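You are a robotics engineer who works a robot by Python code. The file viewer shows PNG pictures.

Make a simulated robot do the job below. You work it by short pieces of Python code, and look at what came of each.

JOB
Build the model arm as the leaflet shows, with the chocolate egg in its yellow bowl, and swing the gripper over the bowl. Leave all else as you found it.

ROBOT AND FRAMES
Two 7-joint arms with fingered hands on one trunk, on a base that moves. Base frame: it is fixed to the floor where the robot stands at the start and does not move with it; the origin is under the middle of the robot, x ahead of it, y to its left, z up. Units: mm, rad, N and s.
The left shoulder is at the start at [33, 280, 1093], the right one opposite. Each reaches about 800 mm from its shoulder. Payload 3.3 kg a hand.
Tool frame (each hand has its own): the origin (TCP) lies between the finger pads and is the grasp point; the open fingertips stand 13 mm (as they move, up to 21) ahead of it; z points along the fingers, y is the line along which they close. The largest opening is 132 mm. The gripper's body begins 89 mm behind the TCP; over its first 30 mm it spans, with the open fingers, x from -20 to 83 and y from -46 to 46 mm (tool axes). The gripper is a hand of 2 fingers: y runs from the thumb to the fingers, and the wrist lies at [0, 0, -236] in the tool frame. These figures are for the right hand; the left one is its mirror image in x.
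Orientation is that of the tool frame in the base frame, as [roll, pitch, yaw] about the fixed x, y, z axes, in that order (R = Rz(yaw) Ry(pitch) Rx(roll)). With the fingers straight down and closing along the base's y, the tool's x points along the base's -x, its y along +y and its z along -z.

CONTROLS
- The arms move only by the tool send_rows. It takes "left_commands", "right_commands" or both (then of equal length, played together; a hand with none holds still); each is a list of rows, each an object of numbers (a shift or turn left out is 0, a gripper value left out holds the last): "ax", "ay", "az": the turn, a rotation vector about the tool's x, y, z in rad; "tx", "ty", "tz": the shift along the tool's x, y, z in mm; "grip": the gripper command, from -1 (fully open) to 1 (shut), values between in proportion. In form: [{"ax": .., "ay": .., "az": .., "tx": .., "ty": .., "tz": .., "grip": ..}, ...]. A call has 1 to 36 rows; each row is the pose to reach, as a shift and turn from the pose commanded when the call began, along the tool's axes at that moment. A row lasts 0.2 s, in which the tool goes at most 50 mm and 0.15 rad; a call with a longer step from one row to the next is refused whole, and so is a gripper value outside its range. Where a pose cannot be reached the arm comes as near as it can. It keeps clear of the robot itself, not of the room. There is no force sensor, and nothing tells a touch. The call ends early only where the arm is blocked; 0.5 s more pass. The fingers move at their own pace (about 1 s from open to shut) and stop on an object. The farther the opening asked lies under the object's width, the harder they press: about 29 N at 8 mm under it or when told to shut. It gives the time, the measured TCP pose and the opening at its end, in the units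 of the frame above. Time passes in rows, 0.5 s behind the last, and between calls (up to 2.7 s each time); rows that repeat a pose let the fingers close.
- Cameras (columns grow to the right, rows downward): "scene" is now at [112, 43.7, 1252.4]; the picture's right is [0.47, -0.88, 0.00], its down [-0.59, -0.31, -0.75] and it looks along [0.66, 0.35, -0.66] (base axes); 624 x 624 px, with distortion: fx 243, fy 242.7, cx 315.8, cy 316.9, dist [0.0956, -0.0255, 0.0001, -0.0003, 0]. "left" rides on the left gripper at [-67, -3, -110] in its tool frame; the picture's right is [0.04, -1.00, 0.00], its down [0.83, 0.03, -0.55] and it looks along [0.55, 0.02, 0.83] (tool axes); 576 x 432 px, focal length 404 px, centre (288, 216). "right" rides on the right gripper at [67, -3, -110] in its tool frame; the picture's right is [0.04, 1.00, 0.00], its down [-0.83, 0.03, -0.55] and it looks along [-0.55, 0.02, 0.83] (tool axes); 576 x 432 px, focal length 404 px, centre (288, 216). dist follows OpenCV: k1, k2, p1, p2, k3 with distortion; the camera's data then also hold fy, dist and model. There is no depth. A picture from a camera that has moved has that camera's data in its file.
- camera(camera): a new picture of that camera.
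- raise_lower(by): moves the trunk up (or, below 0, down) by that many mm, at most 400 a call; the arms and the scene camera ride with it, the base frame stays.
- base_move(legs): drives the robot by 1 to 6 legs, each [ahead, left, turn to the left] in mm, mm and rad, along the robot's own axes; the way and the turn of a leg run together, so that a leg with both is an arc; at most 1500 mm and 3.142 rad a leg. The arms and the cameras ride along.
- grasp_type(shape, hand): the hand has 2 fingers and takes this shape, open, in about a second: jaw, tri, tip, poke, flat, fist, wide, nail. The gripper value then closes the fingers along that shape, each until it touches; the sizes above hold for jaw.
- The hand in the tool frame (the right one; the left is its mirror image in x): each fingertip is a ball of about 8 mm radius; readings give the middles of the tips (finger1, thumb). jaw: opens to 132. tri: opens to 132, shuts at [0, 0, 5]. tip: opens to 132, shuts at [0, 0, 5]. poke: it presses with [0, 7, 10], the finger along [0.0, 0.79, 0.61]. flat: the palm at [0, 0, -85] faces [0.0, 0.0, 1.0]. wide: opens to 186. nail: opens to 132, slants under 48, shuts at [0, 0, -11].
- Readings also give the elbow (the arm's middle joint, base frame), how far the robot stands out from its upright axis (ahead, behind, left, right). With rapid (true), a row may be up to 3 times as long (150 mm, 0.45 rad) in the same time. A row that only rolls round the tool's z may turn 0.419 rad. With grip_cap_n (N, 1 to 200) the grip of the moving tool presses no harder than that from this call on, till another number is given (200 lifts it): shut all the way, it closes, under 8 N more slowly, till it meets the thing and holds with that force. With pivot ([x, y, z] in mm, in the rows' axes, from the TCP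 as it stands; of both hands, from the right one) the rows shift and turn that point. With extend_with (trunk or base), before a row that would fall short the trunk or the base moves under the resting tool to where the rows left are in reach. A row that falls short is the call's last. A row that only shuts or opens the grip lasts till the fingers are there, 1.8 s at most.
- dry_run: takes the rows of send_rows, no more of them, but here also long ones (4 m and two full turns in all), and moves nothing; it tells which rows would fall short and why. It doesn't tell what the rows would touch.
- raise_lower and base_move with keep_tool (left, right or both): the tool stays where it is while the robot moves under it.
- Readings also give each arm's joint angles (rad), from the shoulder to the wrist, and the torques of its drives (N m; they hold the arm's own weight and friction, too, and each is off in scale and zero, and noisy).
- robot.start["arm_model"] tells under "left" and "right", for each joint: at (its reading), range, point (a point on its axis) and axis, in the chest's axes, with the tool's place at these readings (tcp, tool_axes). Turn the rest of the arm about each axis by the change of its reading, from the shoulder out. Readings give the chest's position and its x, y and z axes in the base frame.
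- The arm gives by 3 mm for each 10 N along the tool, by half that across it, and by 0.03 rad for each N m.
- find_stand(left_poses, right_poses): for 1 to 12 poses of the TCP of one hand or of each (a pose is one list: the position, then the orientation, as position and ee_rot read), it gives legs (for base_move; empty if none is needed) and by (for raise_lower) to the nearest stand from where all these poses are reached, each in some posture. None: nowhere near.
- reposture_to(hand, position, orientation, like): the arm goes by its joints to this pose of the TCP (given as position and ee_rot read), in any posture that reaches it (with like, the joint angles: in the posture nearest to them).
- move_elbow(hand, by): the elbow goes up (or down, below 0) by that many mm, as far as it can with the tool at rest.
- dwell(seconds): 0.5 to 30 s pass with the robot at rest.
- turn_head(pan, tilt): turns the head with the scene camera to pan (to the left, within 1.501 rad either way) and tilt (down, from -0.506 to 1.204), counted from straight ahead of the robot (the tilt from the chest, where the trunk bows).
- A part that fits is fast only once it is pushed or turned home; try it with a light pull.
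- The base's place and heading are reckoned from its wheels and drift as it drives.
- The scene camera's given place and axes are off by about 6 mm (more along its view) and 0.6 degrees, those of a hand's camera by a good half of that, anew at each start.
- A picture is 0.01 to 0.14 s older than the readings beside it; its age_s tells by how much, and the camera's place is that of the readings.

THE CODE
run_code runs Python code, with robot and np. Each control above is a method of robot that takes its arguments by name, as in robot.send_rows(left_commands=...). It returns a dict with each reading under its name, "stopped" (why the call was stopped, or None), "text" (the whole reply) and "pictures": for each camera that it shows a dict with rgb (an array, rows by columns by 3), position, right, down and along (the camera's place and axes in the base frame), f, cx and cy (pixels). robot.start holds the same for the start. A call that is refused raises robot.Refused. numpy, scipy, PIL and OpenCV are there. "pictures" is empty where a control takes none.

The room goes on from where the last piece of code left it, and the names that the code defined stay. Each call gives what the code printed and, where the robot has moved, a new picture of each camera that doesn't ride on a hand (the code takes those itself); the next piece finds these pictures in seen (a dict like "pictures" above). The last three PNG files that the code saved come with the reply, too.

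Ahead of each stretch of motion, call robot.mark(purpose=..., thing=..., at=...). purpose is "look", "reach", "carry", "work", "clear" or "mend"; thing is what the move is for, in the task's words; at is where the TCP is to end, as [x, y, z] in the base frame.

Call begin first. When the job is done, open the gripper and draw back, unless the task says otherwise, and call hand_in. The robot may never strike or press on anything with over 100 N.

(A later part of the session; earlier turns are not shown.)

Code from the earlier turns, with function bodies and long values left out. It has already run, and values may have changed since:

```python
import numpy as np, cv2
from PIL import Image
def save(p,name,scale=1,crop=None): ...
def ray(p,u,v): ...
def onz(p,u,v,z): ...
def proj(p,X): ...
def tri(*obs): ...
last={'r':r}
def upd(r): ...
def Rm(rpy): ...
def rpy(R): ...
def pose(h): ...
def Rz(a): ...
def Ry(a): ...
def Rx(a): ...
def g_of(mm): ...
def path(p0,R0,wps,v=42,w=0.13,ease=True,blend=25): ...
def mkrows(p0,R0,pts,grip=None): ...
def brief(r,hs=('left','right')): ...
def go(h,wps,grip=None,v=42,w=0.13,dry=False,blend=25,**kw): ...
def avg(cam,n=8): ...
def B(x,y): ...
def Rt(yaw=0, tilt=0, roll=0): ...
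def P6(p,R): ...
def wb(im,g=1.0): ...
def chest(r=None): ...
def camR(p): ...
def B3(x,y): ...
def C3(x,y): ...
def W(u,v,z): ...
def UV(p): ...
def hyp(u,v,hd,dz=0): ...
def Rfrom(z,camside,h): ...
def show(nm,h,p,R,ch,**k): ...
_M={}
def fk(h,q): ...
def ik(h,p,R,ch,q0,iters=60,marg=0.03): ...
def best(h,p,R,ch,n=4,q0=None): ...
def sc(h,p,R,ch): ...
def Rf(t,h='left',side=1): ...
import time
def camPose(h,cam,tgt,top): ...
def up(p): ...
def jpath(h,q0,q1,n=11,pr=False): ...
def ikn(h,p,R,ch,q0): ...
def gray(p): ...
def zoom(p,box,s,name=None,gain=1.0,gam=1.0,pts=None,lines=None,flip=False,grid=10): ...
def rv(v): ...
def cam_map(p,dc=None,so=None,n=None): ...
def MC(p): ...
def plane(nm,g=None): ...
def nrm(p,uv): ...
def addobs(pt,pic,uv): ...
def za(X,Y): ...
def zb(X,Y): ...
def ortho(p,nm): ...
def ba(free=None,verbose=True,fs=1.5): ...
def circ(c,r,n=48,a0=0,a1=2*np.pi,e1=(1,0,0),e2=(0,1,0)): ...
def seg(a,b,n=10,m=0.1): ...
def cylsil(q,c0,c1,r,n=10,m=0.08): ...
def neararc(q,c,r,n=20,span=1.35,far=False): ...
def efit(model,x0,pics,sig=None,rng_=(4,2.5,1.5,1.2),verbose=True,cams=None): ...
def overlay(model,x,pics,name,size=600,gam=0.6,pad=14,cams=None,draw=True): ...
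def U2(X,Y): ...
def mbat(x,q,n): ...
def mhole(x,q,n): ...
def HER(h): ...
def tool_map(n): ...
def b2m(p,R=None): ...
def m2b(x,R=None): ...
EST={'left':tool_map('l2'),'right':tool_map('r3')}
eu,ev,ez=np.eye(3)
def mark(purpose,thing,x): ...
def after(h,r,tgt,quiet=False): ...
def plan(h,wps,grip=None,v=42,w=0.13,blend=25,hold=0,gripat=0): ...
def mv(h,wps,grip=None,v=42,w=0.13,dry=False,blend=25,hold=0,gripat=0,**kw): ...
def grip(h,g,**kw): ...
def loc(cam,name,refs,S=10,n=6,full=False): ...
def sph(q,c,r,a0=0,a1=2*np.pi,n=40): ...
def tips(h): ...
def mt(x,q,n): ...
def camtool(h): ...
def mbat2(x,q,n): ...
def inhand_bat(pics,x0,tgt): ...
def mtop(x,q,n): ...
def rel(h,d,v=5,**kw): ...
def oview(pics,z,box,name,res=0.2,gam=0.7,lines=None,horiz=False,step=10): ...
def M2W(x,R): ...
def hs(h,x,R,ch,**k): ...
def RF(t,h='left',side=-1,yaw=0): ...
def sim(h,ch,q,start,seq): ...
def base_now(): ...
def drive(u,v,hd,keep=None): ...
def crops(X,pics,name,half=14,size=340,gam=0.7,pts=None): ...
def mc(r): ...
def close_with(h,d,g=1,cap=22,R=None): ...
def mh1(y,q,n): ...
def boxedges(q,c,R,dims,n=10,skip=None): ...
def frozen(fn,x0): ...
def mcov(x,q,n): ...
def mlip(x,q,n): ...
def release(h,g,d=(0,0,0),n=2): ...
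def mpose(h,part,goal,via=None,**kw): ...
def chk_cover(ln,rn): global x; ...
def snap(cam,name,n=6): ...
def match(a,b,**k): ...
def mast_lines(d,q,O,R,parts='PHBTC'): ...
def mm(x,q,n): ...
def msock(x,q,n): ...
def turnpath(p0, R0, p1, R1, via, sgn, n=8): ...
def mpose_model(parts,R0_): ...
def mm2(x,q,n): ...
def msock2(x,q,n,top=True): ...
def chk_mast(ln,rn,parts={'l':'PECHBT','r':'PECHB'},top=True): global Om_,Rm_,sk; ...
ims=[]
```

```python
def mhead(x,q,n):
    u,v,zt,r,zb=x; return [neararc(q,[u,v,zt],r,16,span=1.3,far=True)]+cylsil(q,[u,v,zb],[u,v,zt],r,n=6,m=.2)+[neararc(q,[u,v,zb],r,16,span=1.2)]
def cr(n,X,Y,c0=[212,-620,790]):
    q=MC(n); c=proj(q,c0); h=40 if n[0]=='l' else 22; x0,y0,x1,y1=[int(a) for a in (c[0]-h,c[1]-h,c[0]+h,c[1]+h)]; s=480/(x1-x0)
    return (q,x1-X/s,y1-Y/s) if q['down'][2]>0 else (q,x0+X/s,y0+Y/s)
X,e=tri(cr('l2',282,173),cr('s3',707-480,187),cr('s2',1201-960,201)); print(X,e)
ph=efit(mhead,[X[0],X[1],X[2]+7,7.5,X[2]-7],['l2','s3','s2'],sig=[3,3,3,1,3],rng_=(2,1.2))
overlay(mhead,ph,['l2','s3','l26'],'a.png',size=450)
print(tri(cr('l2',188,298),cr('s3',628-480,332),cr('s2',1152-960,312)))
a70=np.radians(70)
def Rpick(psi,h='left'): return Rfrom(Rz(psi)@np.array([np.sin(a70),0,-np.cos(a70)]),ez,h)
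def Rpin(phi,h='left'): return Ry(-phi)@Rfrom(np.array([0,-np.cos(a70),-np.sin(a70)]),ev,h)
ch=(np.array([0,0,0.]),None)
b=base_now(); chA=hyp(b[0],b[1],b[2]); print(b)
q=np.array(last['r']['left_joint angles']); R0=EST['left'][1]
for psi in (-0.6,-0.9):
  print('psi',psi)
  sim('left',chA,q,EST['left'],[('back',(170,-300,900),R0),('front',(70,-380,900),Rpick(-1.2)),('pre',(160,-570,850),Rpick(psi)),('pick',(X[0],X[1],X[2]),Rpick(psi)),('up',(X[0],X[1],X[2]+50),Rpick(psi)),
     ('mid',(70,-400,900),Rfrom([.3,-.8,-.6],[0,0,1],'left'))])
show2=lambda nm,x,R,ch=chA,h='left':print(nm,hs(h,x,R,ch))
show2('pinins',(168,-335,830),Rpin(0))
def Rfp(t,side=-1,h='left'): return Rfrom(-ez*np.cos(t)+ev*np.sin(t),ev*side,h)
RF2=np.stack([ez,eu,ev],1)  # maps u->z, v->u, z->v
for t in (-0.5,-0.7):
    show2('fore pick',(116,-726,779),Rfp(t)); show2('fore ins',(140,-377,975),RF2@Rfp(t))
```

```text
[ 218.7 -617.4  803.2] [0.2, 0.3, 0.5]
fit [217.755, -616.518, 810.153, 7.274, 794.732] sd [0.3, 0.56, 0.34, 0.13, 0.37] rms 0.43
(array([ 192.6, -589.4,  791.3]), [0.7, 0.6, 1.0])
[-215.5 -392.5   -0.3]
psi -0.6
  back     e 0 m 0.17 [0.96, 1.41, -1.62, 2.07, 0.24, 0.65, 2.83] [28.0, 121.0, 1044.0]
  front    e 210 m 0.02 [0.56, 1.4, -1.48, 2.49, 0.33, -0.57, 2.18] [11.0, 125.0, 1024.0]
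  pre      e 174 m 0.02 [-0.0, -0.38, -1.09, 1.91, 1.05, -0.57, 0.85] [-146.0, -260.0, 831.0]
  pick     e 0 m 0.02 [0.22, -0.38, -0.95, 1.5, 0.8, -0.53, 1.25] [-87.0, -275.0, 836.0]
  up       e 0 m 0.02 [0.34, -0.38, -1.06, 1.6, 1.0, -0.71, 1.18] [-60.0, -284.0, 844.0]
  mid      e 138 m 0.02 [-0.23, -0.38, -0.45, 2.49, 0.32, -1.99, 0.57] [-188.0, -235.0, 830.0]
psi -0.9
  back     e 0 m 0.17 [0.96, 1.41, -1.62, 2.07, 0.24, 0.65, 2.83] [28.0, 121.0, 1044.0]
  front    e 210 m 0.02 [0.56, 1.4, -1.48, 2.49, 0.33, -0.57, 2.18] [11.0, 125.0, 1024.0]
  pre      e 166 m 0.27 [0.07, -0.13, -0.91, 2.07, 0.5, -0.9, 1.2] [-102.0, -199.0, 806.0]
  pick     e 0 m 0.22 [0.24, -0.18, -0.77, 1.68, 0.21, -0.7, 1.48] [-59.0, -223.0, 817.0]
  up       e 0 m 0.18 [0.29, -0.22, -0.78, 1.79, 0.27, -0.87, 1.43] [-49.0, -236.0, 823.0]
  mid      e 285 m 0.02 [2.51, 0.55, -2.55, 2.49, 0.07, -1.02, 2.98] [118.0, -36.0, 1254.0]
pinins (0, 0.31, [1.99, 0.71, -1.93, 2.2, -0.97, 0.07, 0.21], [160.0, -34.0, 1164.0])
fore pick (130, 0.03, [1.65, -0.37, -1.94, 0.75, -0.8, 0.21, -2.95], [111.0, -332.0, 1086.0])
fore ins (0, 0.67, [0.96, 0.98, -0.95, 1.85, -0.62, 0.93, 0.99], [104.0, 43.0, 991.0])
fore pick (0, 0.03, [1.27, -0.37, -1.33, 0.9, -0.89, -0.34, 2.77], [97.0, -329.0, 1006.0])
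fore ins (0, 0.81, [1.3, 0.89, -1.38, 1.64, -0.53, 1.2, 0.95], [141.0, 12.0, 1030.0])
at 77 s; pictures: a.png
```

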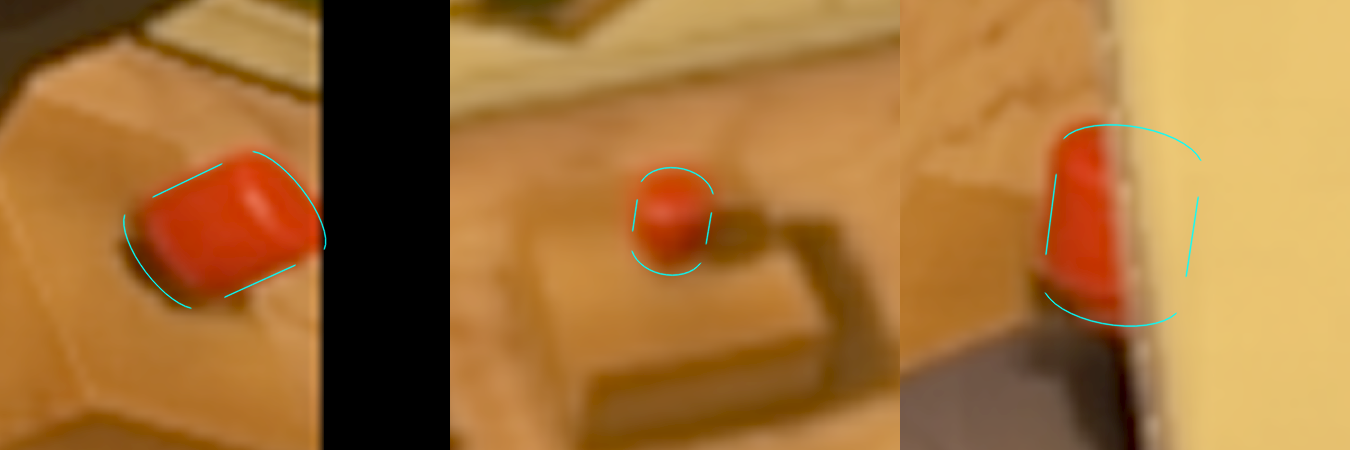

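```python
def base_ok(u,v,hd,m=25):
    for pu,pv in [(25,-55),(95,-55),(25,0),(25,-810),(95,-810),(25,-870)]:
        d=np.abs(Rz(-hd)@np.array([pu-u,pv-v,0]))[:2]-(280-60)
        if np.linalg.norm(np.maximum(d,0))<60+m: return False
    return u<=-205
def score(h,x,R,ch,n=4):
    e,m,q,el=best(h,*M2W(np.array(x,float),R),ch,n=n)
    return (-e/100 if e else -m),q,UV(el)
t0=time.time(); res=[]
for u in (-215,-270,-330):
  for v in (-480,-400,-320,-240):
    for hd in (-0.3,0,0.3):
      if not base_ok(u,v,hd): continue
      ch=hyp(u,v,hd)
      s1=max(score('right',(218,-617,803),Rpick(ps,'right'),ch,3)[0] for ps in (0.3,0.9))
      s2=score('right',(168,-335,830),Rpin(0.3,'right'),ch,3)[0]
      o=[]
      for t in (0.6,0.9):
        R3=Rfp(t,1,'right'); o+=[score('right',(116,-715,779),R3,ch,3)[0],score('right',(150,-377,975),RF2@R3,ch,4)[0]]
      print((u,v,hd),'pin',round(s1,2),round(s2,2),'fore',np.round(o,2).tolist())
print(time.time()-t0)
```

```text
(-215, -480, -0.3) pin 0.64 -3.75 fore [0.56, -3.81, 0.67, -3.12]
(-215, -480, 0) pin 0.45 -2.96 fore [0.46, -3.07, 0.63, -2.3]
(-215, -480, 0.3) pin 0.21 -1.8 fore [0.17, -2.42, 0.36, -1.91]
(-215, -400, -0.3) pin 0.64 -2.93 fore [0.53, -2.71, 0.63, -1.95]
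(-215, -400, 0) pin 0.45 -1.79 fore [0.46, -2.15, 0.6, -1.67]
(-215, -400, 0.3) pin 0.32 -0.61 fore [0.35, -2.52, 0.58, -1.69]
(-215, -320, -0.3) pin 0.67 -1.89 fore [0.47, -1.76, 0.32, -1.25]
(-215, -320, 0.3) pin 0.33 0.09 fore [0.6, -1.7, 0.72, -0.97]
(-270, -480, -0.3) pin 0.69 -4.13 fore [0.56, -4.12, 0.68, -3.38]
(-270, -480, 0) pin 0.54 -2.46 fore [0.54, -3.39, 0.68, -2.32]
(-270, -480, 0.3) pin 0.37 -1.51 fore [0.38, -2.36, 0.55, -1.48]
(-270, -400, -0.3) pin 0.69 -3.33 fore [0.54, -2.97, 0.48, -2.11]
(-270, -400, 0) pin 0.51 -2.29 fore [0.48, -1.99, 0.61, -1.25]
(-270, -400, 0.3) pin 0.34 -0.67 fore [0.55, -2.03, 0.76, -1.76]
(-270, -320, -0.3) pin 0.72 -2.5 fore [0.28, -1.77, 0.19, -0.9]
(-270, -320, 0) pin 0.52 -0.94 fore [0.39, -1.69, 0.44, -1.39]
(-270, -320, 0.3) pin 0.23 0.11 fore [0.68, -1.88, 0.77, -0.99]
(-270, -240, 0.3) pin 0.25 0.28 fore [0.71, -1.16, 0.57, -0.5]
(-330, -480, -0.3) pin 0.64 -3.43 fore [0.48, -4.25, 0.43, -3.89]
(-330, -480, 0) pin 0.63 -2.23 fore [0.54, -3.35, 0.68, -2.44]
(-330, -480, 0.3) pin 0.37 -1.12 fore [0.5, -2.25, 0.76, -1.12]
(-330, -400, -0.3) pin 0.73 -2.64 fore [0.22, -3.34, -0.16, -2.63]
(-330, -400, 0) pin 0.61 -1.73 fore [0.5, -1.77, 0.61, -1.08]
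(-330, -400, 0.3) pin 0.32 -0.87 fore [0.39, -1.37, 0.61, -1.97]
(-330, -320, -0.3) pin 0.72 -2.36 fore [-0.18, -2.18, -0.36, -1.19]
(-330, -320, 0) pin 0.64 -1.3 fore [0.4, -1.04, 0.26, -1.31]
(-330, -320, 0.3) pin 0.31 0.03 fore [0.22, -2.19, 0.38, -1.05]
(-330, -240, -0.3) pin 0.7 -1.81 fore [-0.6, -0.92, -0.82, -0.4]
(-330, -240, 0) pin 0.71 -0.17 fore [-0.07, -1.87, -0.24, -0.8]
(-330, -240, 0.3) pin 0.72 0.13 fore [0.14, -1.26, 0.11, -0.51]
18.644553422927856
at 77 s; pictures: none, as the robot has not moved
```

```python
t0=time.time()
for u in (-250,-300,-350):
  for v in (-480,-560,-640,-720):
    for hd in (-0.45,-0.25,0):
      if not base_ok(u,v,hd): continue
      ch=hyp(u,v,hd)
      s1=[score('left',(218,-617,803),Rpick(ps),ch,4)[0] for ps in (-0.3,-0.7)]
      s2=score('left',(168,-335,830),Rpin(0),ch,3)[0]
      o=[]
      for t in (-0.2,-0.5):
        R3=Rfp(t,-1); o+=[score('left',(116,-719,779),R3,ch,3)[0],score('left',(147,-377,975),RF2@R3,ch,3)[0]]
      print((u,v,hd),'pin',np.round(s1,2).tolist(),round(s2,2),'fore',np.round(o,2).tolist())
print(time.time()-t0)
```

```text
(-250, -480, -0.45) pin [0.15, 0.5] 0.16 fore [0.11, 0.42, 0.34, 0.66]
(-250, -480, -0.25) pin [0.35, 0.63] 0.4 fore [-0.82, 0.59, 0.16, 0.71]
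(-250, -480, 0) pin [0.13, 0.43] 0.52 fore [-1.99, 0.92, -1.22, 0.53]
(-250, -560, -0.45) pin [0.25, 0.27] 0.21 fore [0.39, 0.57, 0.31, 0.49]
(-250, -560, -0.25) pin [0.26, 0.45] 0.3 fore [0.13, 0.7, 0.26, 0.47]
(-250, -640, -0.45) pin [0.19, 0.14] 0.34 fore [0.44, 0.47, 0.23, 0.22]
(-250, -640, -0.25) pin [0.36, 0.29] 0.17 fore [0.3, 0.52, 0.2, 0.21]
(-300, -480, -0.45) pin [0.32, 0.6] 0.3 fore [0.09, 0.62, 0.28, 0.63]
(-300, -480, -0.25) pin [0.37, 0.64] 0.43 fore [-1.25, 0.83, 0.13, 0.55]
(-300, -480, 0) pin [0.15, 0.4] 0.51 fore [-2.14, 0.83, -1.04, 0.31]
(-300, -560, -0.45) pin [0.31, 0.39] 0.13 fore [0.29, 0.72, 0.24, 0.39]
(-300, -560, -0.25) pin [0.46, 0.58] 0.34 fore [0.09, 0.72, 0.22, 0.33]
(-300, -560, 0) pin [0.4, 0.62] 0.46 fore [-1.51, 0.6, 0.06, 0.09]
(-300, -640, -0.45) pin [0.29, 0.27] 0.54 fore [0.28, 0.42, 0.14, 0.12]
(-300, -640, -0.25) pin [0.48, 0.44] 0.24 fore [0.22, 0.44, 0.14, 0.07]
(-300, -640, 0) pin [0.61, 0.71] 0.39 fore [0.04, 0.33, 0.26, -0.72]
(-300, -720, -0.45) pin [0.16, 0.23] 0.52 fore [0.21, 0.11, -0.06, -0.83]
(-300, -720, -0.25) pin [0.32, 0.38] 0.14 fore [0.15, 0.13, 0.06, -1.35]
(-300, -720, 0) pin [0.56, 0.61] 0.31 fore [0.12, -0.3, 0.24, -1.0]
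(-350, -480, -0.45) pin [0.51, 0.73] 0.32 fore [0.03, 0.85, 0.24, 0.48]
(-350, -480, -0.25) pin [0.39, 0.61] 0.44 fore [-0.84, 0.84, -0.06, 0.36]
(-350, -480, 0) pin [0.12, 0.33] 0.48 fore [-1.83, 0.63, -1.61, -0.19]
(-350, -560, -0.45) pin [0.45, 0.53] 0.21 fore [0.21, 0.64, 0.18, 0.26]
(-350, -560, -0.25) pin [0.49, 0.75] 0.36 fore [-0.1, 0.6, 0.29, 0.14]
(-350, -560, 0) pin [0.38, 0.55] 0.44 fore [-1.87, 0.4, -0.61, -0.35]
(-350, -640, -0.45) pin [0.42, 0.41] 0.06 fore [0.18, 0.31, 0.04, -0.17]
(-350, -640, -0.25) pin [0.63, 0.61] 0.28 fore [0.12, 0.32, 0.2, -0.84]
(-350, -640, 0) pin [0.61, 0.73] 0.35 fore [-0.61, -0.12, 0.27, -0.66]
(-350, -720, -0.45) pin [0.29, 0.39] 0.54 fore [0.09, -0.06, 0.07, -1.5]
(-350, -720, -0.25) pin [0.48, 0.5] 0.2 fore [0.03, -0.28, 0.2, -1.1]
(-350, -720, 0) pin [0.74, 0.66] 0.1 fore [0.25, -0.67, 0.37, -1.0]
12.165572881698608
at 77 s; pictures: none, as the robot has not moved
```

```python
SB=(-290,-570,-0.38); b=base_now()
def ride(x,R,b0,b1):
    D=Rz(b1[2]-b0[2]); return D@(np.array(x,float)-[b0[0],b0[1],0])+[b1[0],b1[1],0],D@R
def camPoseM(h,cam,tgt,top): return camPose(h,np.array(cam,float),np.array(tgt,float),top)
pR,RR=camPoseM('right',(-50,-880,1020),(170,-377,860),False); print('right',pR,hs('right',pR,RR,hyp(*SB)))
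pRa,RRa=ride(pR,RR,SB,b); print(pRa)
p,R=EST['left']
pl=np.array([110,-520,1010.]); Rl=Rpick(-1.0); pla,Rla=ride(pl,Rl,SB,b); print('left before',pla)
wl=[(p+[0,55,3],R),(np.array([185,-300,960.]),R),(pla,Rla)]
def plan2(wl,wr,gl=None,gr=None,gripat=0,**k):
    a=plan('left',wl,gl,gripat=gripat,**k); c=plan('right',wr,gr,gripat=gripat,**k); n=max(len(a),len(c))
    return a+[a[-1]]*(n-len(a)),c+[c[-1]]*(n-len(c))
a,c=plan2(wl,[(pRa,RRa)],v=38)
print(robot.dry_run(left_commands=a,right_commands=c)['text'])
q=np.array(last['r']['left_joint angles'])
q=sim('left',chA,q,EST['left'],[('a',*wl[0]),('b',*wl[1]),('c',*wl[2])])
ps=-0.55
q=sim('left',hyp(*SB),q,(pl,Rl),[('pre',(175,-590,850),Rpick(ps)),('pick',(218,-617,803),Rpick(ps)),('up',(218,-617,860),Rpick(ps)),('mid',(150,-480,1010),Rfrom([.45,-.4,-.8],[.2,.5,.5],'left')),('over',(160,-310,990),Rpin(0)),('ins',(168,-330,830),Rpin(0))])
```

```text
right [  -3.8 -766.9  979.2] (0, 0.36, [2.09, 0.75, -1.64, 2.15, -0.83, 0.41, 0.15], [-237.0, -1089.0, 1191.0])
[  90.  -557.9  979.2]
left before [ 177.  -300.4 1010. ]
left hand would fall short: row 7, 8, 9, 10 (row 7: joint 4, 7 at its end (1 is at the shoulder); short by 5.0 mm and 0.07 rad; the last pose is in reach with the trunk moved by -200.0 mm; with extend_with the robot looks for a place from which the rows are in reach)
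left fingertips at the last pose, as now bent (base frame): [[619.0, -52.0, 1007.0], [566.0, -106.0, 1007.0]]
right fingertips at the last pose, as now bent (base frame): [[461.0, -325.0, 975.0], [606.0, -353.0, 975.0]]
  a        e 0 m 0.16 [0.98, 1.34, -1.61, 2.03, 0.23, 0.62, 2.84] [42.0, 112.0, 1034.0]
  b        e 0 m 0.02 [1.08, 1.48, -1.51, 2.14, 0.15, 0.63, 2.98] [19.0, 129.0, 1065.0]
  c        e 237 m 0.02 [0.19, 2.55, -0.61, 2.49, 0.63, -0.35, 2.98] [-62.0, 37.0, 1325.0]
  pre      e 360 m 0.02 [-1.13, 2.55, 0.75, 2.48, 0.2, -1.74, 2.98] [127.0, -280.0, 1165.0]
  pick     e 220 m 0.02 [-1.13, 2.55, 0.24, 2.26, 0.92, -1.49, 2.98] [127.0, -269.0, 1156.0]
  up       e 194 m 0.02 [-1.13, 2.55, 0.45, 2.31, 0.84, -1.47, 2.98] [127.0, -274.0, 1159.0]
  mid      e 507 m 0.02 [-0.43, 1.86, 1.27, 2.49, 1.45, -1.99, 2.77] [8.0, -99.0, 1185.0]
  over     e 1001 m 0.14 [2.82, 0.09, 2.15, 1.97, 0.94, 0.87, 0.13] [-21.0, -324.0, 1353.0]
  ins      e 0 m 0.23 [2.41, 0.22, 2.33, 2.06, 0.82, 0.38, -0.07] [76.0, -330.0, 1274.0]
at 77 s; pictures: scene
```

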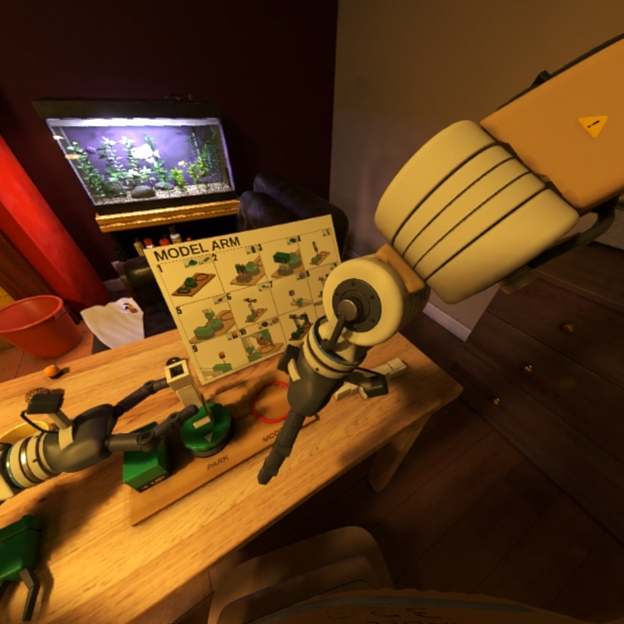

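```python
def sim2(h,chs,q,start,seq,it=14):
    cur=start; lo,hi=_M[h][-2:]
    for nm,x,R in seq:
        worst=0; mm_=9
        for a in path(cur[0],cur[1],[(np.array(x,float),R)],v=25,w=.1,ease=False):
            q,e,el=ik(h,*M2W(a[0],a[1]),chs,q,iters=it-4); q,e,el=ikn(h,*M2W(a[0],a[1]),chs,q); worst=max(worst,e); mm_=min(mm_,np.minimum(q-lo,hi-q).min())
        cur=(np.array(x,float),R); print(f'  {nm:8s} e {worst:.0f} m {mm_:.2f}',np.round(q,2).tolist(),UV(el).round().tolist())
    return q
def Rhd(psi,pitch,h='left',roll=0): return Rfrom(Rz(psi)@np.array([np.cos(pitch),0,-np.sin(pitch)]),ez,h)@Rz(roll)
SB=(-325,-565,-0.38)
p,R=EST['left']; p1=p+[0,55,3]
q=np.array(last['r']['left_joint angles']); q=sim2('left',chA,q,EST['left'],[('a',p1,R)])
for t in np.linspace(0,1,8)[1:]:
    s=np.array(b)*(1-t)+np.array(SB)*t; q,e,el=ikn('left',*M2W(p1,R),hyp(*s),q)
print('after drive',np.round(q,2).tolist(),e,UV(el))
ps=-0.55
seqP=[('lift',(215,-300,985),Rhd(-1.15,.45)),('over',(250,-420,1010),Rhd(-.7,.6)),('pre',(205,-600,860),Rpick(ps)),('pick',(218,-617,803),Rpick(ps)),('up',(218,-617,860),Rpick(ps)),('mid',(225,-470,1010),Rfrom([.45,-.4,-.8],[.2,.5,.5],'left')),('over',(180,-300,990),Rpin(0.15)),('ins',(168,-330,830),Rpin(0.15)),
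 ('out',(170,-310,990),Rpin(0.15)),('fpre',(130,-600,980),Rfrom([0,-.35,-.93],[1,0,0],'left')),('fpick',(116,-719,779),Rfp(-.35)),('fup',(116,-690,900),Rfp(-.35)),('fins',(147,-377,1000),RF2@Rfp(-.35))]
q=sim2('left',hyp(*SB),q,(p1,R),seqP)
```

```text
a        e 0 m 0.18 [0.84, 1.34, -1.44, 2.03, 0.17, 0.62, 2.83] [37.0, 113.0, 1028.0]
after drive [-0.04, 1.4, -0.4, 1.33, 0.13, 1.37, 2.98] 0.10172201097143993 [ -61.9  -63.9 1028.9]
  lift     e 0 m 0.26 [-0.57, 1.31, 1.1, 1.77, -1.14, 0.59, 2.63] [-98.0, -46.0, 1042.0]
  over     e 122 m 0.02 [1.0, 1.16, -0.19, 2.21, -1.45, -0.26, 2.98] [18.0, -119.0, 1041.0]
  pre      e 136 m 0.02 [0.13, 0.1, -0.49, 2.21, 0.49, -0.99, 1.38] [-141.0, -323.0, 803.0]
  pick     e 0 m 0.37 [0.15, 0.2, -0.59, 1.99, 0.44, -0.79, 1.61] [-127.0, -300.0, 806.0]
  up       e 0 m 0.39 [0.27, 0.21, -0.65, 2.13, 0.59, -1.0, 1.51] [-96.0, -309.0, 814.0]
  mid      e 203 m 0.02 [1.09, -0.08, 0.31, 2.22, 0.0, -1.99, 2.31] [50.0, -433.0, 965.0]
  over     e 974 m 0.02 [2.44, 0.91, -2.55, 1.19, 1.45, 1.99, 2.4] [34.0, -174.0, 1213.0]
  ins      e 337 m 0.02 [2.02, 0.48, -2.55, 1.11, 1.45, 1.99, 2.98] [94.0, -304.0, 1170.0]
  out      e 331 m 0.02 [2.45, 0.87, -2.55, 1.26, 1.45, 1.99, 2.55] [35.0, -182.0, 1221.0]
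  fpre     e 419 m 0.02 [2.34, -0.35, -2.55, 1.02, 1.45, 1.99, 2.8] [-28.0, -510.0, 1247.0]
  fpick    e 359 m 0.02 [1.3, -0.38, -2.55, 0.05, 1.45, 1.95, -0.63] [-10.0, -526.0, 983.0]
  fup      e 212 m 0.02 [1.79, -0.27, -2.55, 0.33, 1.45, 1.99, 0.06] [33.0, -511.0, 1111.0]
  fins     e 618 m 0.02 [1.3, 1.43, -1.56, 1.45, 0.2, 1.52, 1.46] [-21.0, -81.0, 1070.0]
at 77 s; pictures: none, as the robot has not moved
```

```python
SB=(-320,-565,-0.38); b=base_now()
pR,RR=camPoseM('right',(-70,-890,1020),(170,-377,860),False)
pRa,RRa=ride(pR,RR,SB,b); print(pR,pRa)
p,R=EST['left']; tl=np.array([112,-298,900.])
wl=[(p+[0,58,3],R),(tl,R)]
a,c=plan2(wl,[(pRa,RRa)],v=32,blend=15)
t=robot.dry_run(left_commands=a,right_commands=c)['text']; print(t)
for s in np.linspace(0,1,5): print(ride(tl,R,b,np.array(b)*(1-s)+np.array(SB)*s)[0],end=' ')
if 'every row' in t:
    mark('clear','mast (upper arm)',tl)
    r=upd(robot.send_rows(left_commands=a,right_commands=c)); after('left',r,(tl,R)); after('right',r,(pRa,RRa))
    l31=loc('left','l31',['l25','s4','s3','r22'],S=14); r28=loc('right','r28',['r22','s4','l2','h1'],S=14)
    save(l31,'a.png',2); save(up(r28),'b.png',2)
```

```text
[ -20.8 -777.8  980.2] [ 104.6 -572.3  980.2]
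every row is in reach
left fingertips at the last pose, as now bent (base frame): [[562.0, -81.0, 890.0], [489.0, -92.0, 907.0]]
right fingertips at the last pose, as now bent (base frame): [[478.0, -336.0, 976.0], [622.0, -367.0, 976.0]]
[ 112. -298.  900.] [  88.3 -349.9  900. ] [  64.3 -401.8  900. ] [  40.1 -453.8  900. ] [  15.7 -505.8  900. ] left t 78.3 stop None at [ 112.1 -298.9  897.8] err [ 0.1 -0.9 -2.2] [-3.0, 0.0, -2.0] open 60.3 tips [[-0.3, 38.1, 5.1], [-0.1, -37.2, 5.4]] 
   q [0.85, 1.496, -1.656, 2.265, 0.264, 0.574, 2.67] tq [4.02, 5.18, 3.82, 3.05, 1.16, 0.57, -0.05] elb [   8.2  136.4 1053.5]
right t 78.3 stop None at [ 104.2 -574.3  981.3] err [-0.4 -2.   1.1] [-2.0, -1.0, 1.0] open 131.8 tips [[0.3, 73.9, 4.6], [-0.1, -74.8, 4.5]] 
   q [2.306, 0.77, -1.963, 2.128, -0.609, 0.466, 0.152] tq [8.76, -1.73, 6.05, -2.42, 0.84, -0.21, -0.03] elb [-129.5 -901.5 1223.9]
l31 he [ -68.1   -3.7 -110.3] [-0.0023, -0.0006, 0.0001]
('n', 'l31') [-0.2 -0.2 -0.7  0.7 -0.7  1. ] +- [0.1 0.  0.1 0.2 0.2 0.2]
l31-l25T 18/18; l31-l25P 5/6; l31-l25L 34/35; l31-s4T 93/93; l31-s4L 49/50; l31-s3T 178/178; l31-s3L 49/49; l31-r22T 18/18; l31-r22P 12/12; l31-r22L 3/3
tool [ 112.  -298.8  898.2] vs est [-0.  -0.8 -1.8] [-2.  -1.3  1. ]
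r28 he [  65.9   -1.1 -110.9] [-0.0014, 0.0013, 0.0016]
('n', 'r28') [ 1.   0.9 -2.1  1.7 -2.  -0.4] +- [0.1 0.1 0.1 0.2 0.1 0.2]
r28-r22T 101/102; r28-r22P 6/20; r28-r22L 12/12; r28-s4T 65/70; r28-s4L 23/25; r28-l2T 43/47; r28-l2L 36/39; r28-h1L 40/42
tool [ 103.5 -572.6  980.9] vs est [-1.  -0.2  0.7] [ 0.3 -1.5  0.5]
at 78 s; pictures: scene, a.png, b.png
```

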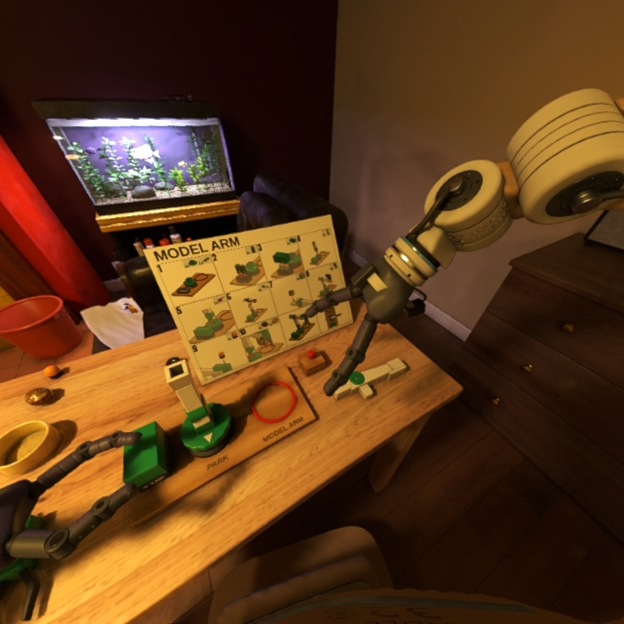

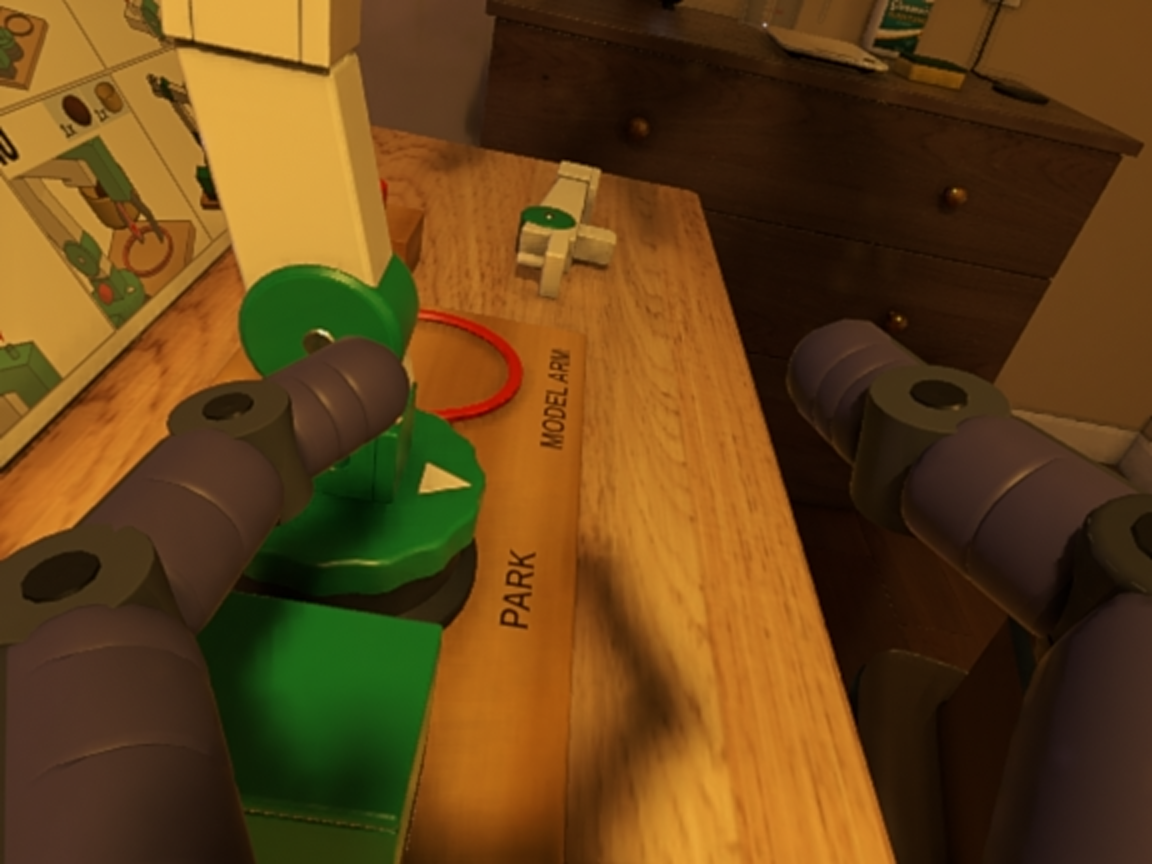

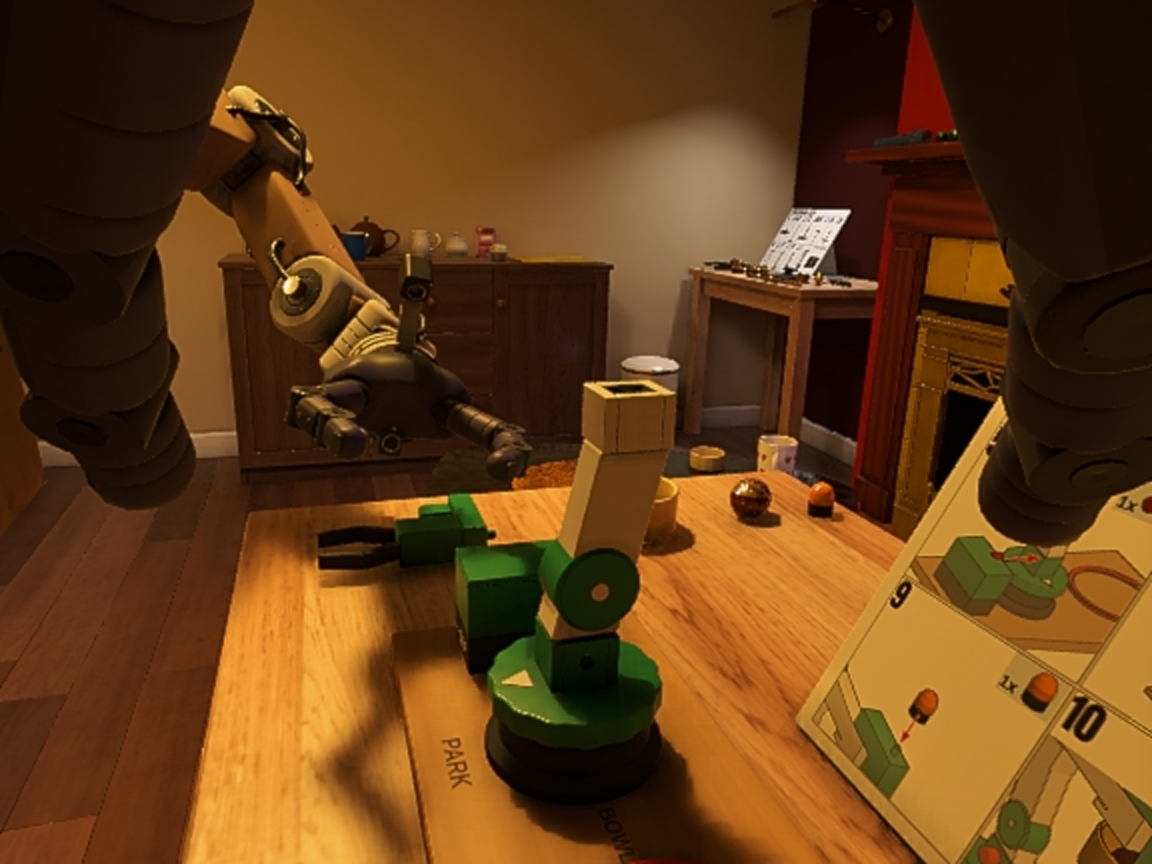

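```python
print('dresser knob',tri((MC('l31'),955/2,196/2),(MC('s4'),528,368)),tri((MC('l31'),955/2,196/2),(MC('s4'),569,327)))
mark('reach','lock pin',[16,-506,900])
drive(*SB)
r29=loc('right','r29',['r28','s4','s3','h1'],S=22); s5=loc('scene','s5',['s4','s3'],S=14); l32=loc('left','l32',['l31','s3','s5','h1'],S=14,full=True)
EST['left']=tool_map('l32'); EST['right']=tool_map('r29')
save(l32,'a.png',2); save(up(r29),'b.png',2)
```

```text
dresser knob (array([-106.7, -804.1,  884. ]), [82.6, 82.6]) (array([-105.9, -815.5,  921.2]), [115.2, 115.2])
left [  13.2 -516.8  897.7] moved [ -98.8 -218.    -0.5] [0.848, 1.494, -1.656, 2.264, 0.264, 0.574, 2.67]
right [ -25.8 -789.4  981.1] moved [-129.3 -216.9    0.2] [2.306, 0.768, -1.963, 2.126, -0.609, 0.464, 0.154]
stopped None base [-323.92, -572.785, -0.39] t 80.3
r29 he [  66.    -2.4 -111.1] [0.002, 0.001, -0.0002]
('so', 3) [2.4 8.4 8.2] +- [1.2 1.  1.2]
('n', 'r29') [ 0.   0.  -1.7  0.5  1.   0. ] +- [1.  1.  0.1 0.1 0.1 1.2]
r29-r28T 105/122; r29-r28P 7/15; r29-r28L 42/43; r29-s4T 94/94; r29-s4L 129/130; r29-s3T 129/129; r29-s3L 163/163; r29-h1L 143/145
tool [ -22.1 -783.6  980.9] vs est [ 3.7  5.9 -0.2] [ 0.  -0.7  3.4]
('n', 's5') [-1.2 -0.6 -0.3 -0.2 -0.5  0.2] +- [0.2 0.2 0.3 0.3 0.5 0.3]
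s5-s4T 89/90; s5-s4L 279/282; s5-s3T 216/224; s5-s3L 362/362
l32 he [ -67.7   -4.2 -110.8] [0.0024, 0.0018, -0.0036]
('n', 'l32') [-0.3 -2.7  0.   0.4 -0.7  1.5] +- [0.1 0.1 0.2 0.5 0.4 0.2]
l32-l31T 99/100; l32-s3T 93/94; l32-s5T 82/82
('dc', 'left') [-2.8  0.4  4.4 -0.1 -1.  -4.8] +- [0.4 0.2 0.5 0.3 0.3 0.4]
('dc', 'right') [ 2.6  0.2  2.  -1.1 -2.6 -2.4] +- [0.5 0.5 0.5 0.2 0.4 0.3]
('dc', 'scene') [ -1.1  -0.6   2.  -11.1  -2.1  -9.6] +- [0.7 0.6 0.8 0.7 0.7 0.7]
('g', 0) [761.7 775.9 283.7   2.6 523.6] +- [0.5 0.4 0.6 0.5 0.3]
('so', 0) [ 2.3 -3.7  0.5] +- [0.9 0.9 1. ]
('so', 2) [-0.2  2.1  4.2] +- [0.3 0.3 0.4]
('so', 3) [2.  7.8 8.6] +- [0.7 0.8 0.8]
tool [  15.1 -512.1  898.4] vs est [2.  4.7 0.7] [2.1 1.7 2.3]
at 80 s; pictures: scene, a.png, b.png
```

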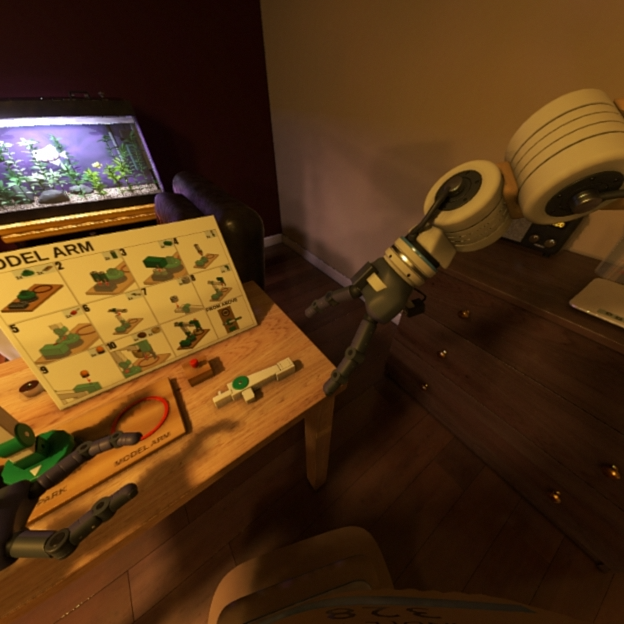

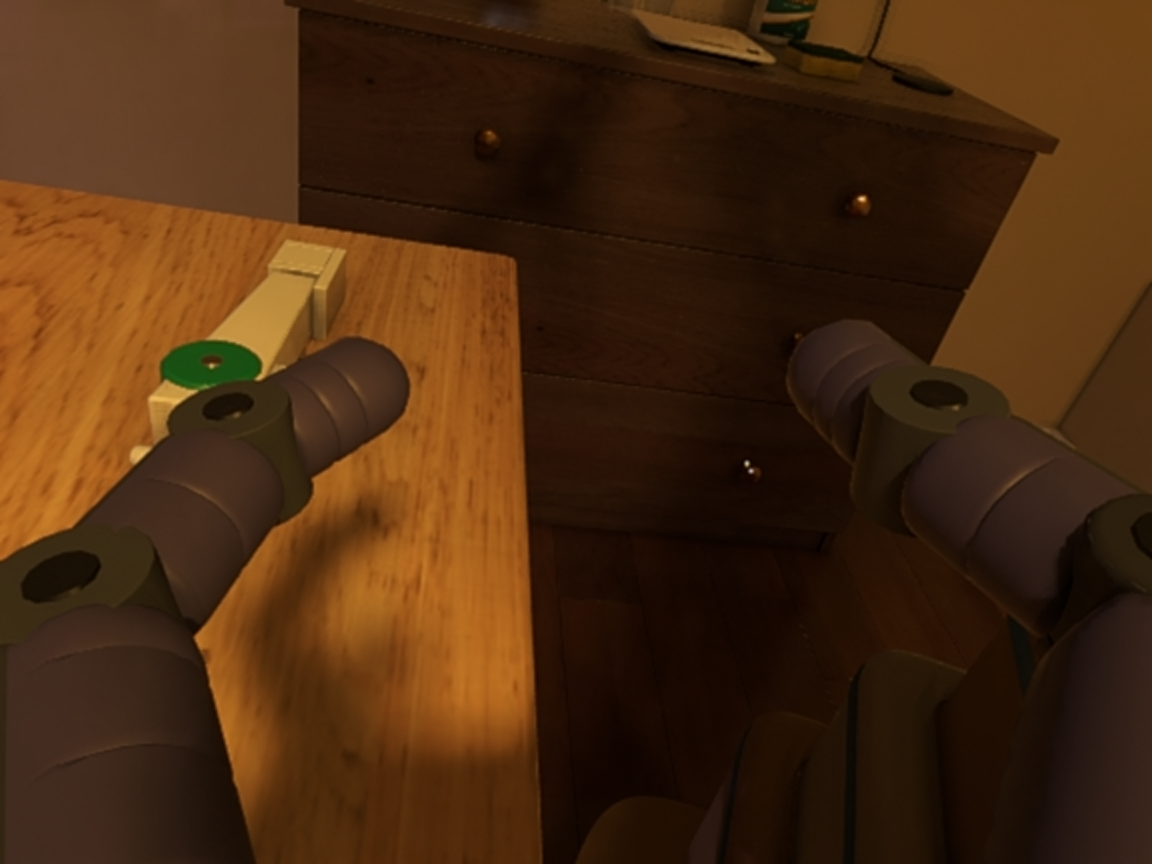

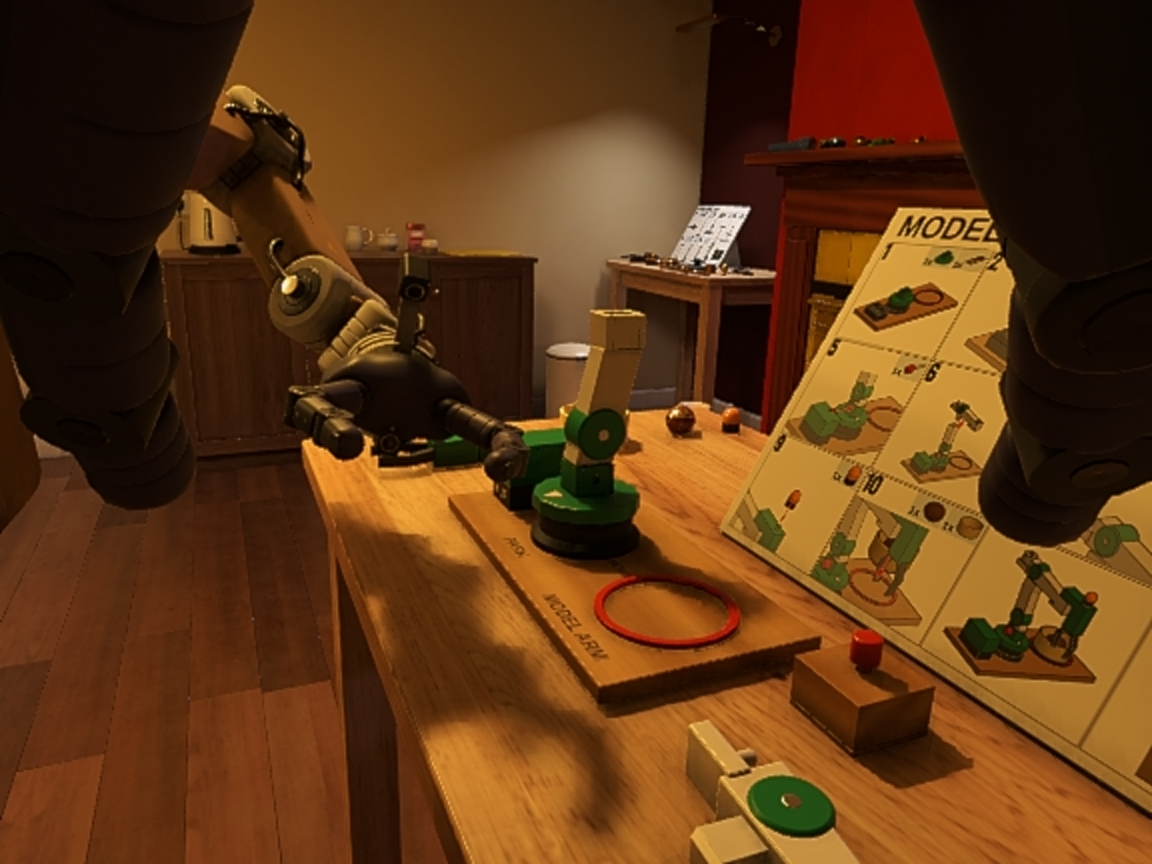

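```python
ph=efit(mhead,ph+[0,0,-.5,0,.5],['l2','s3','s5','r29'],sig=[3,3,3,1,3],rng_=(2,1.2))
overlay(mhead,ph,['l2','r29'],'a.png',size=500)
b=base_now(); chB=hyp(*b); print(np.round(b,3).tolist())
ps=-0.6; RP=Rpick(ps); tg=np.array([ph[0],ph[1],ph[4]+9.3])-RP@[0,0,4.5]
p,R=EST['left']
pre=tg-RP[:,2]*32+[0,0,14]
wps=[(np.array([130,-575,875.]),Rhd(-1.15,.2,roll=.1)),(pre,RP)]
mv('left',wps+[(tg,RP)],dry=True,v=36)
q=sim('left',chB,np.array(last['r']['left_joint angles']),EST['left'],[('a',*wps[0]),('pre',*wps[1]),('pick',tg,RP),('up',tg+[0,0,50],RP)])
for ph_ in (0,0.2): print(hs('left',(168,-325,830),Rpin(ph_),chB))
```

```text
fit [218.073, -616.186, 810.2, 7.349, 793.622] sd [0.1, 0.11, 0.17, 0.08, 0.13] rms 0.62
[-320.896, -569.252, -0.385]
12 every row is in reach
  a        e 0 m 0.20 [0.89, 1.24, -1.59, 2.31, 0.37, -0.25, 2.42] [2.0, -114.0, 1009.0]
  pre      e 0 m 0.31 [0.68, 0.69, -1.48, 2.2, 1.04, -0.97, 1.92] [12.0, -229.0, 895.0]
  pick     e 0 m 0.49 [0.73, 0.68, -1.48, 2.03, 0.82, -0.92, 2.18] [21.0, -236.0, 902.0]
  up       e 0 m 0.35 [0.81, 0.7, -1.43, 2.16, 0.78, -1.07, 2.16] [35.0, -234.0, 918.0]
(0, 0.21, [2.16, 1.35, -2.09, 1.86, -1.25, 0.32, -0.63], [1.0, -100.0, 1124.0])
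(0, 0.23, [1.87, 1.51, -1.73, 2.09, -1.24, 0.09, -0.61], [-29.0, -76.0, 1099.0])
at 80 s; pictures: scene, a.png
```

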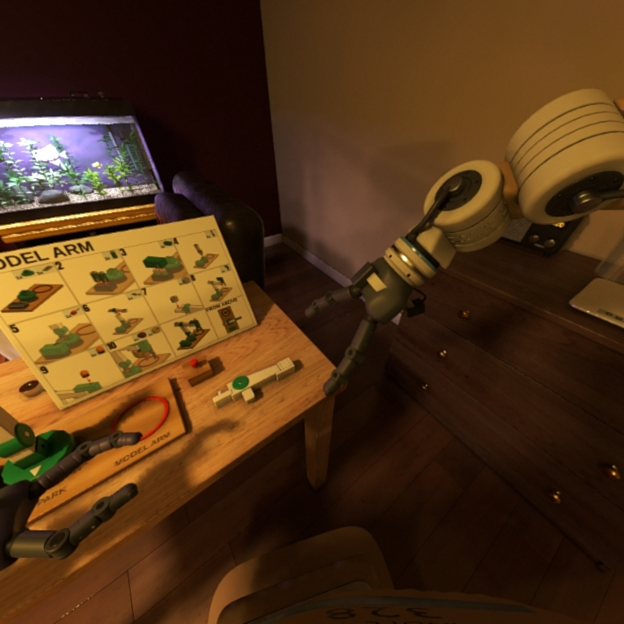

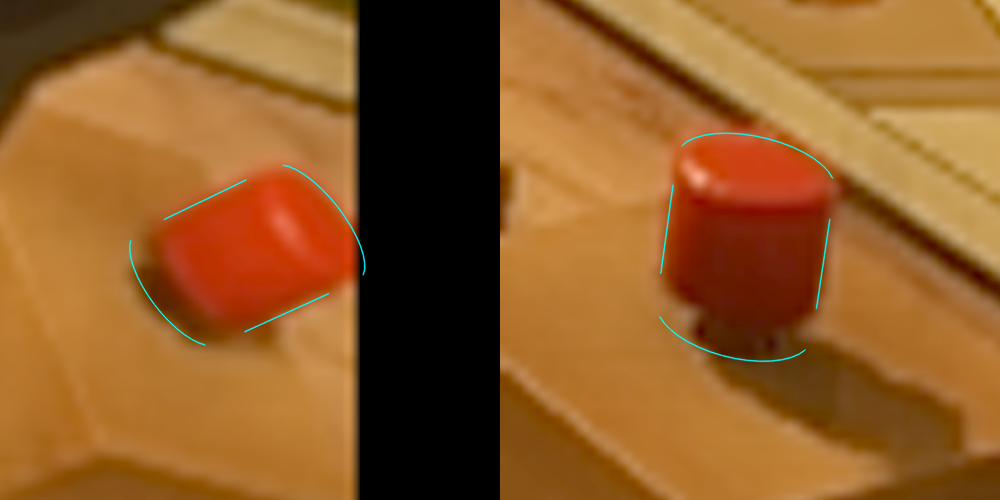

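```python
tg=np.array([ph[0],ph[1],806.])-RP@[0,0,4.5]; pre=tg-RP[:,2]*32+[0,0,12]
wps=[(np.array([130,-575,875.]),Rhd(-1.15,.2,roll=.1)),(pre,RP)]
mark('reach','lock pin',tg); mv('left',wps,v=36,grip=g_of(38))
l33=loc('left','l33',['l32','r29','s5','s3','h1'],S=14); r30=loc('right','r30',['r29'])
ph=efit(mhead,[ph[0],ph[1],810.2,7.3,797.5],['l33','r29'],sig=[3,3,1.5,1,1],rng_=(4,2,1.2))
overlay(mhead,ph,['l33','r29'],'a.png',size=600,pad=25); save(l33,'b.png',2)
```

```text
left t 82.9 stop None at [ 191.  -597.5  831.2] err [ 1.3 -0.7  0.7] [-2.0, 2.0, -4.0] open 36.9 tips [[0.1, 27.1, 5.4], [-0.7, -27.1, 4.6]] 
   q [0.667, 0.672, -1.454, 2.21, 1.035, -0.974, 1.892] tq [8.33, 1.85, 4.86, 3.15, 0.4, 0.71, 0.03] elb [   7.5 -229.3  891.8]
l33 he [ -65.9   -2.  -112.3] [0.0005, -0.0015, -0.0023]
('n', 'l33') [-0.8  0.5 -0.3  2.4 -0.4 -1.8] +- [0.2 0.2 0.2 0.5 0.9 0.6]
l33-l32T 14/15; l33-r29T 8/8; l33-r29L 33/33; l33-s5T 41/41; l33-s5L 34/34; l33-s3T 43/43; l33-s3L 27/27; l33-h1L 34/35
tool [ 188.6 -594.9  830.6] vs est [-1.2  2.   0.1] [-1.1  1.7 -6. ]
r30 he [  66.1   -2.4 -111.1] [0.0019, 0.0009, -0.0007]
('n', 'r30') [ 0.   1.2 -1.7 -0.1  0.7 -0.5] +- [0.1 0.  0.1 0.1 0.1 0.1]
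r30-r29T 203/214; r30-r29P 53/68; r30-r29L 158/165
tool [ -21.9 -783.1  980.9] vs est [0.2 0.3 0.1] [-0.4 -0.3  0.1]
fit [217.89, -616.308, 810.057, 7.702, 797.631] sd [0.07, 0.05, 0.12, 0.04, 0.11] rms 0.73
at 83 s; pictures: scene, a.png, b.png
```

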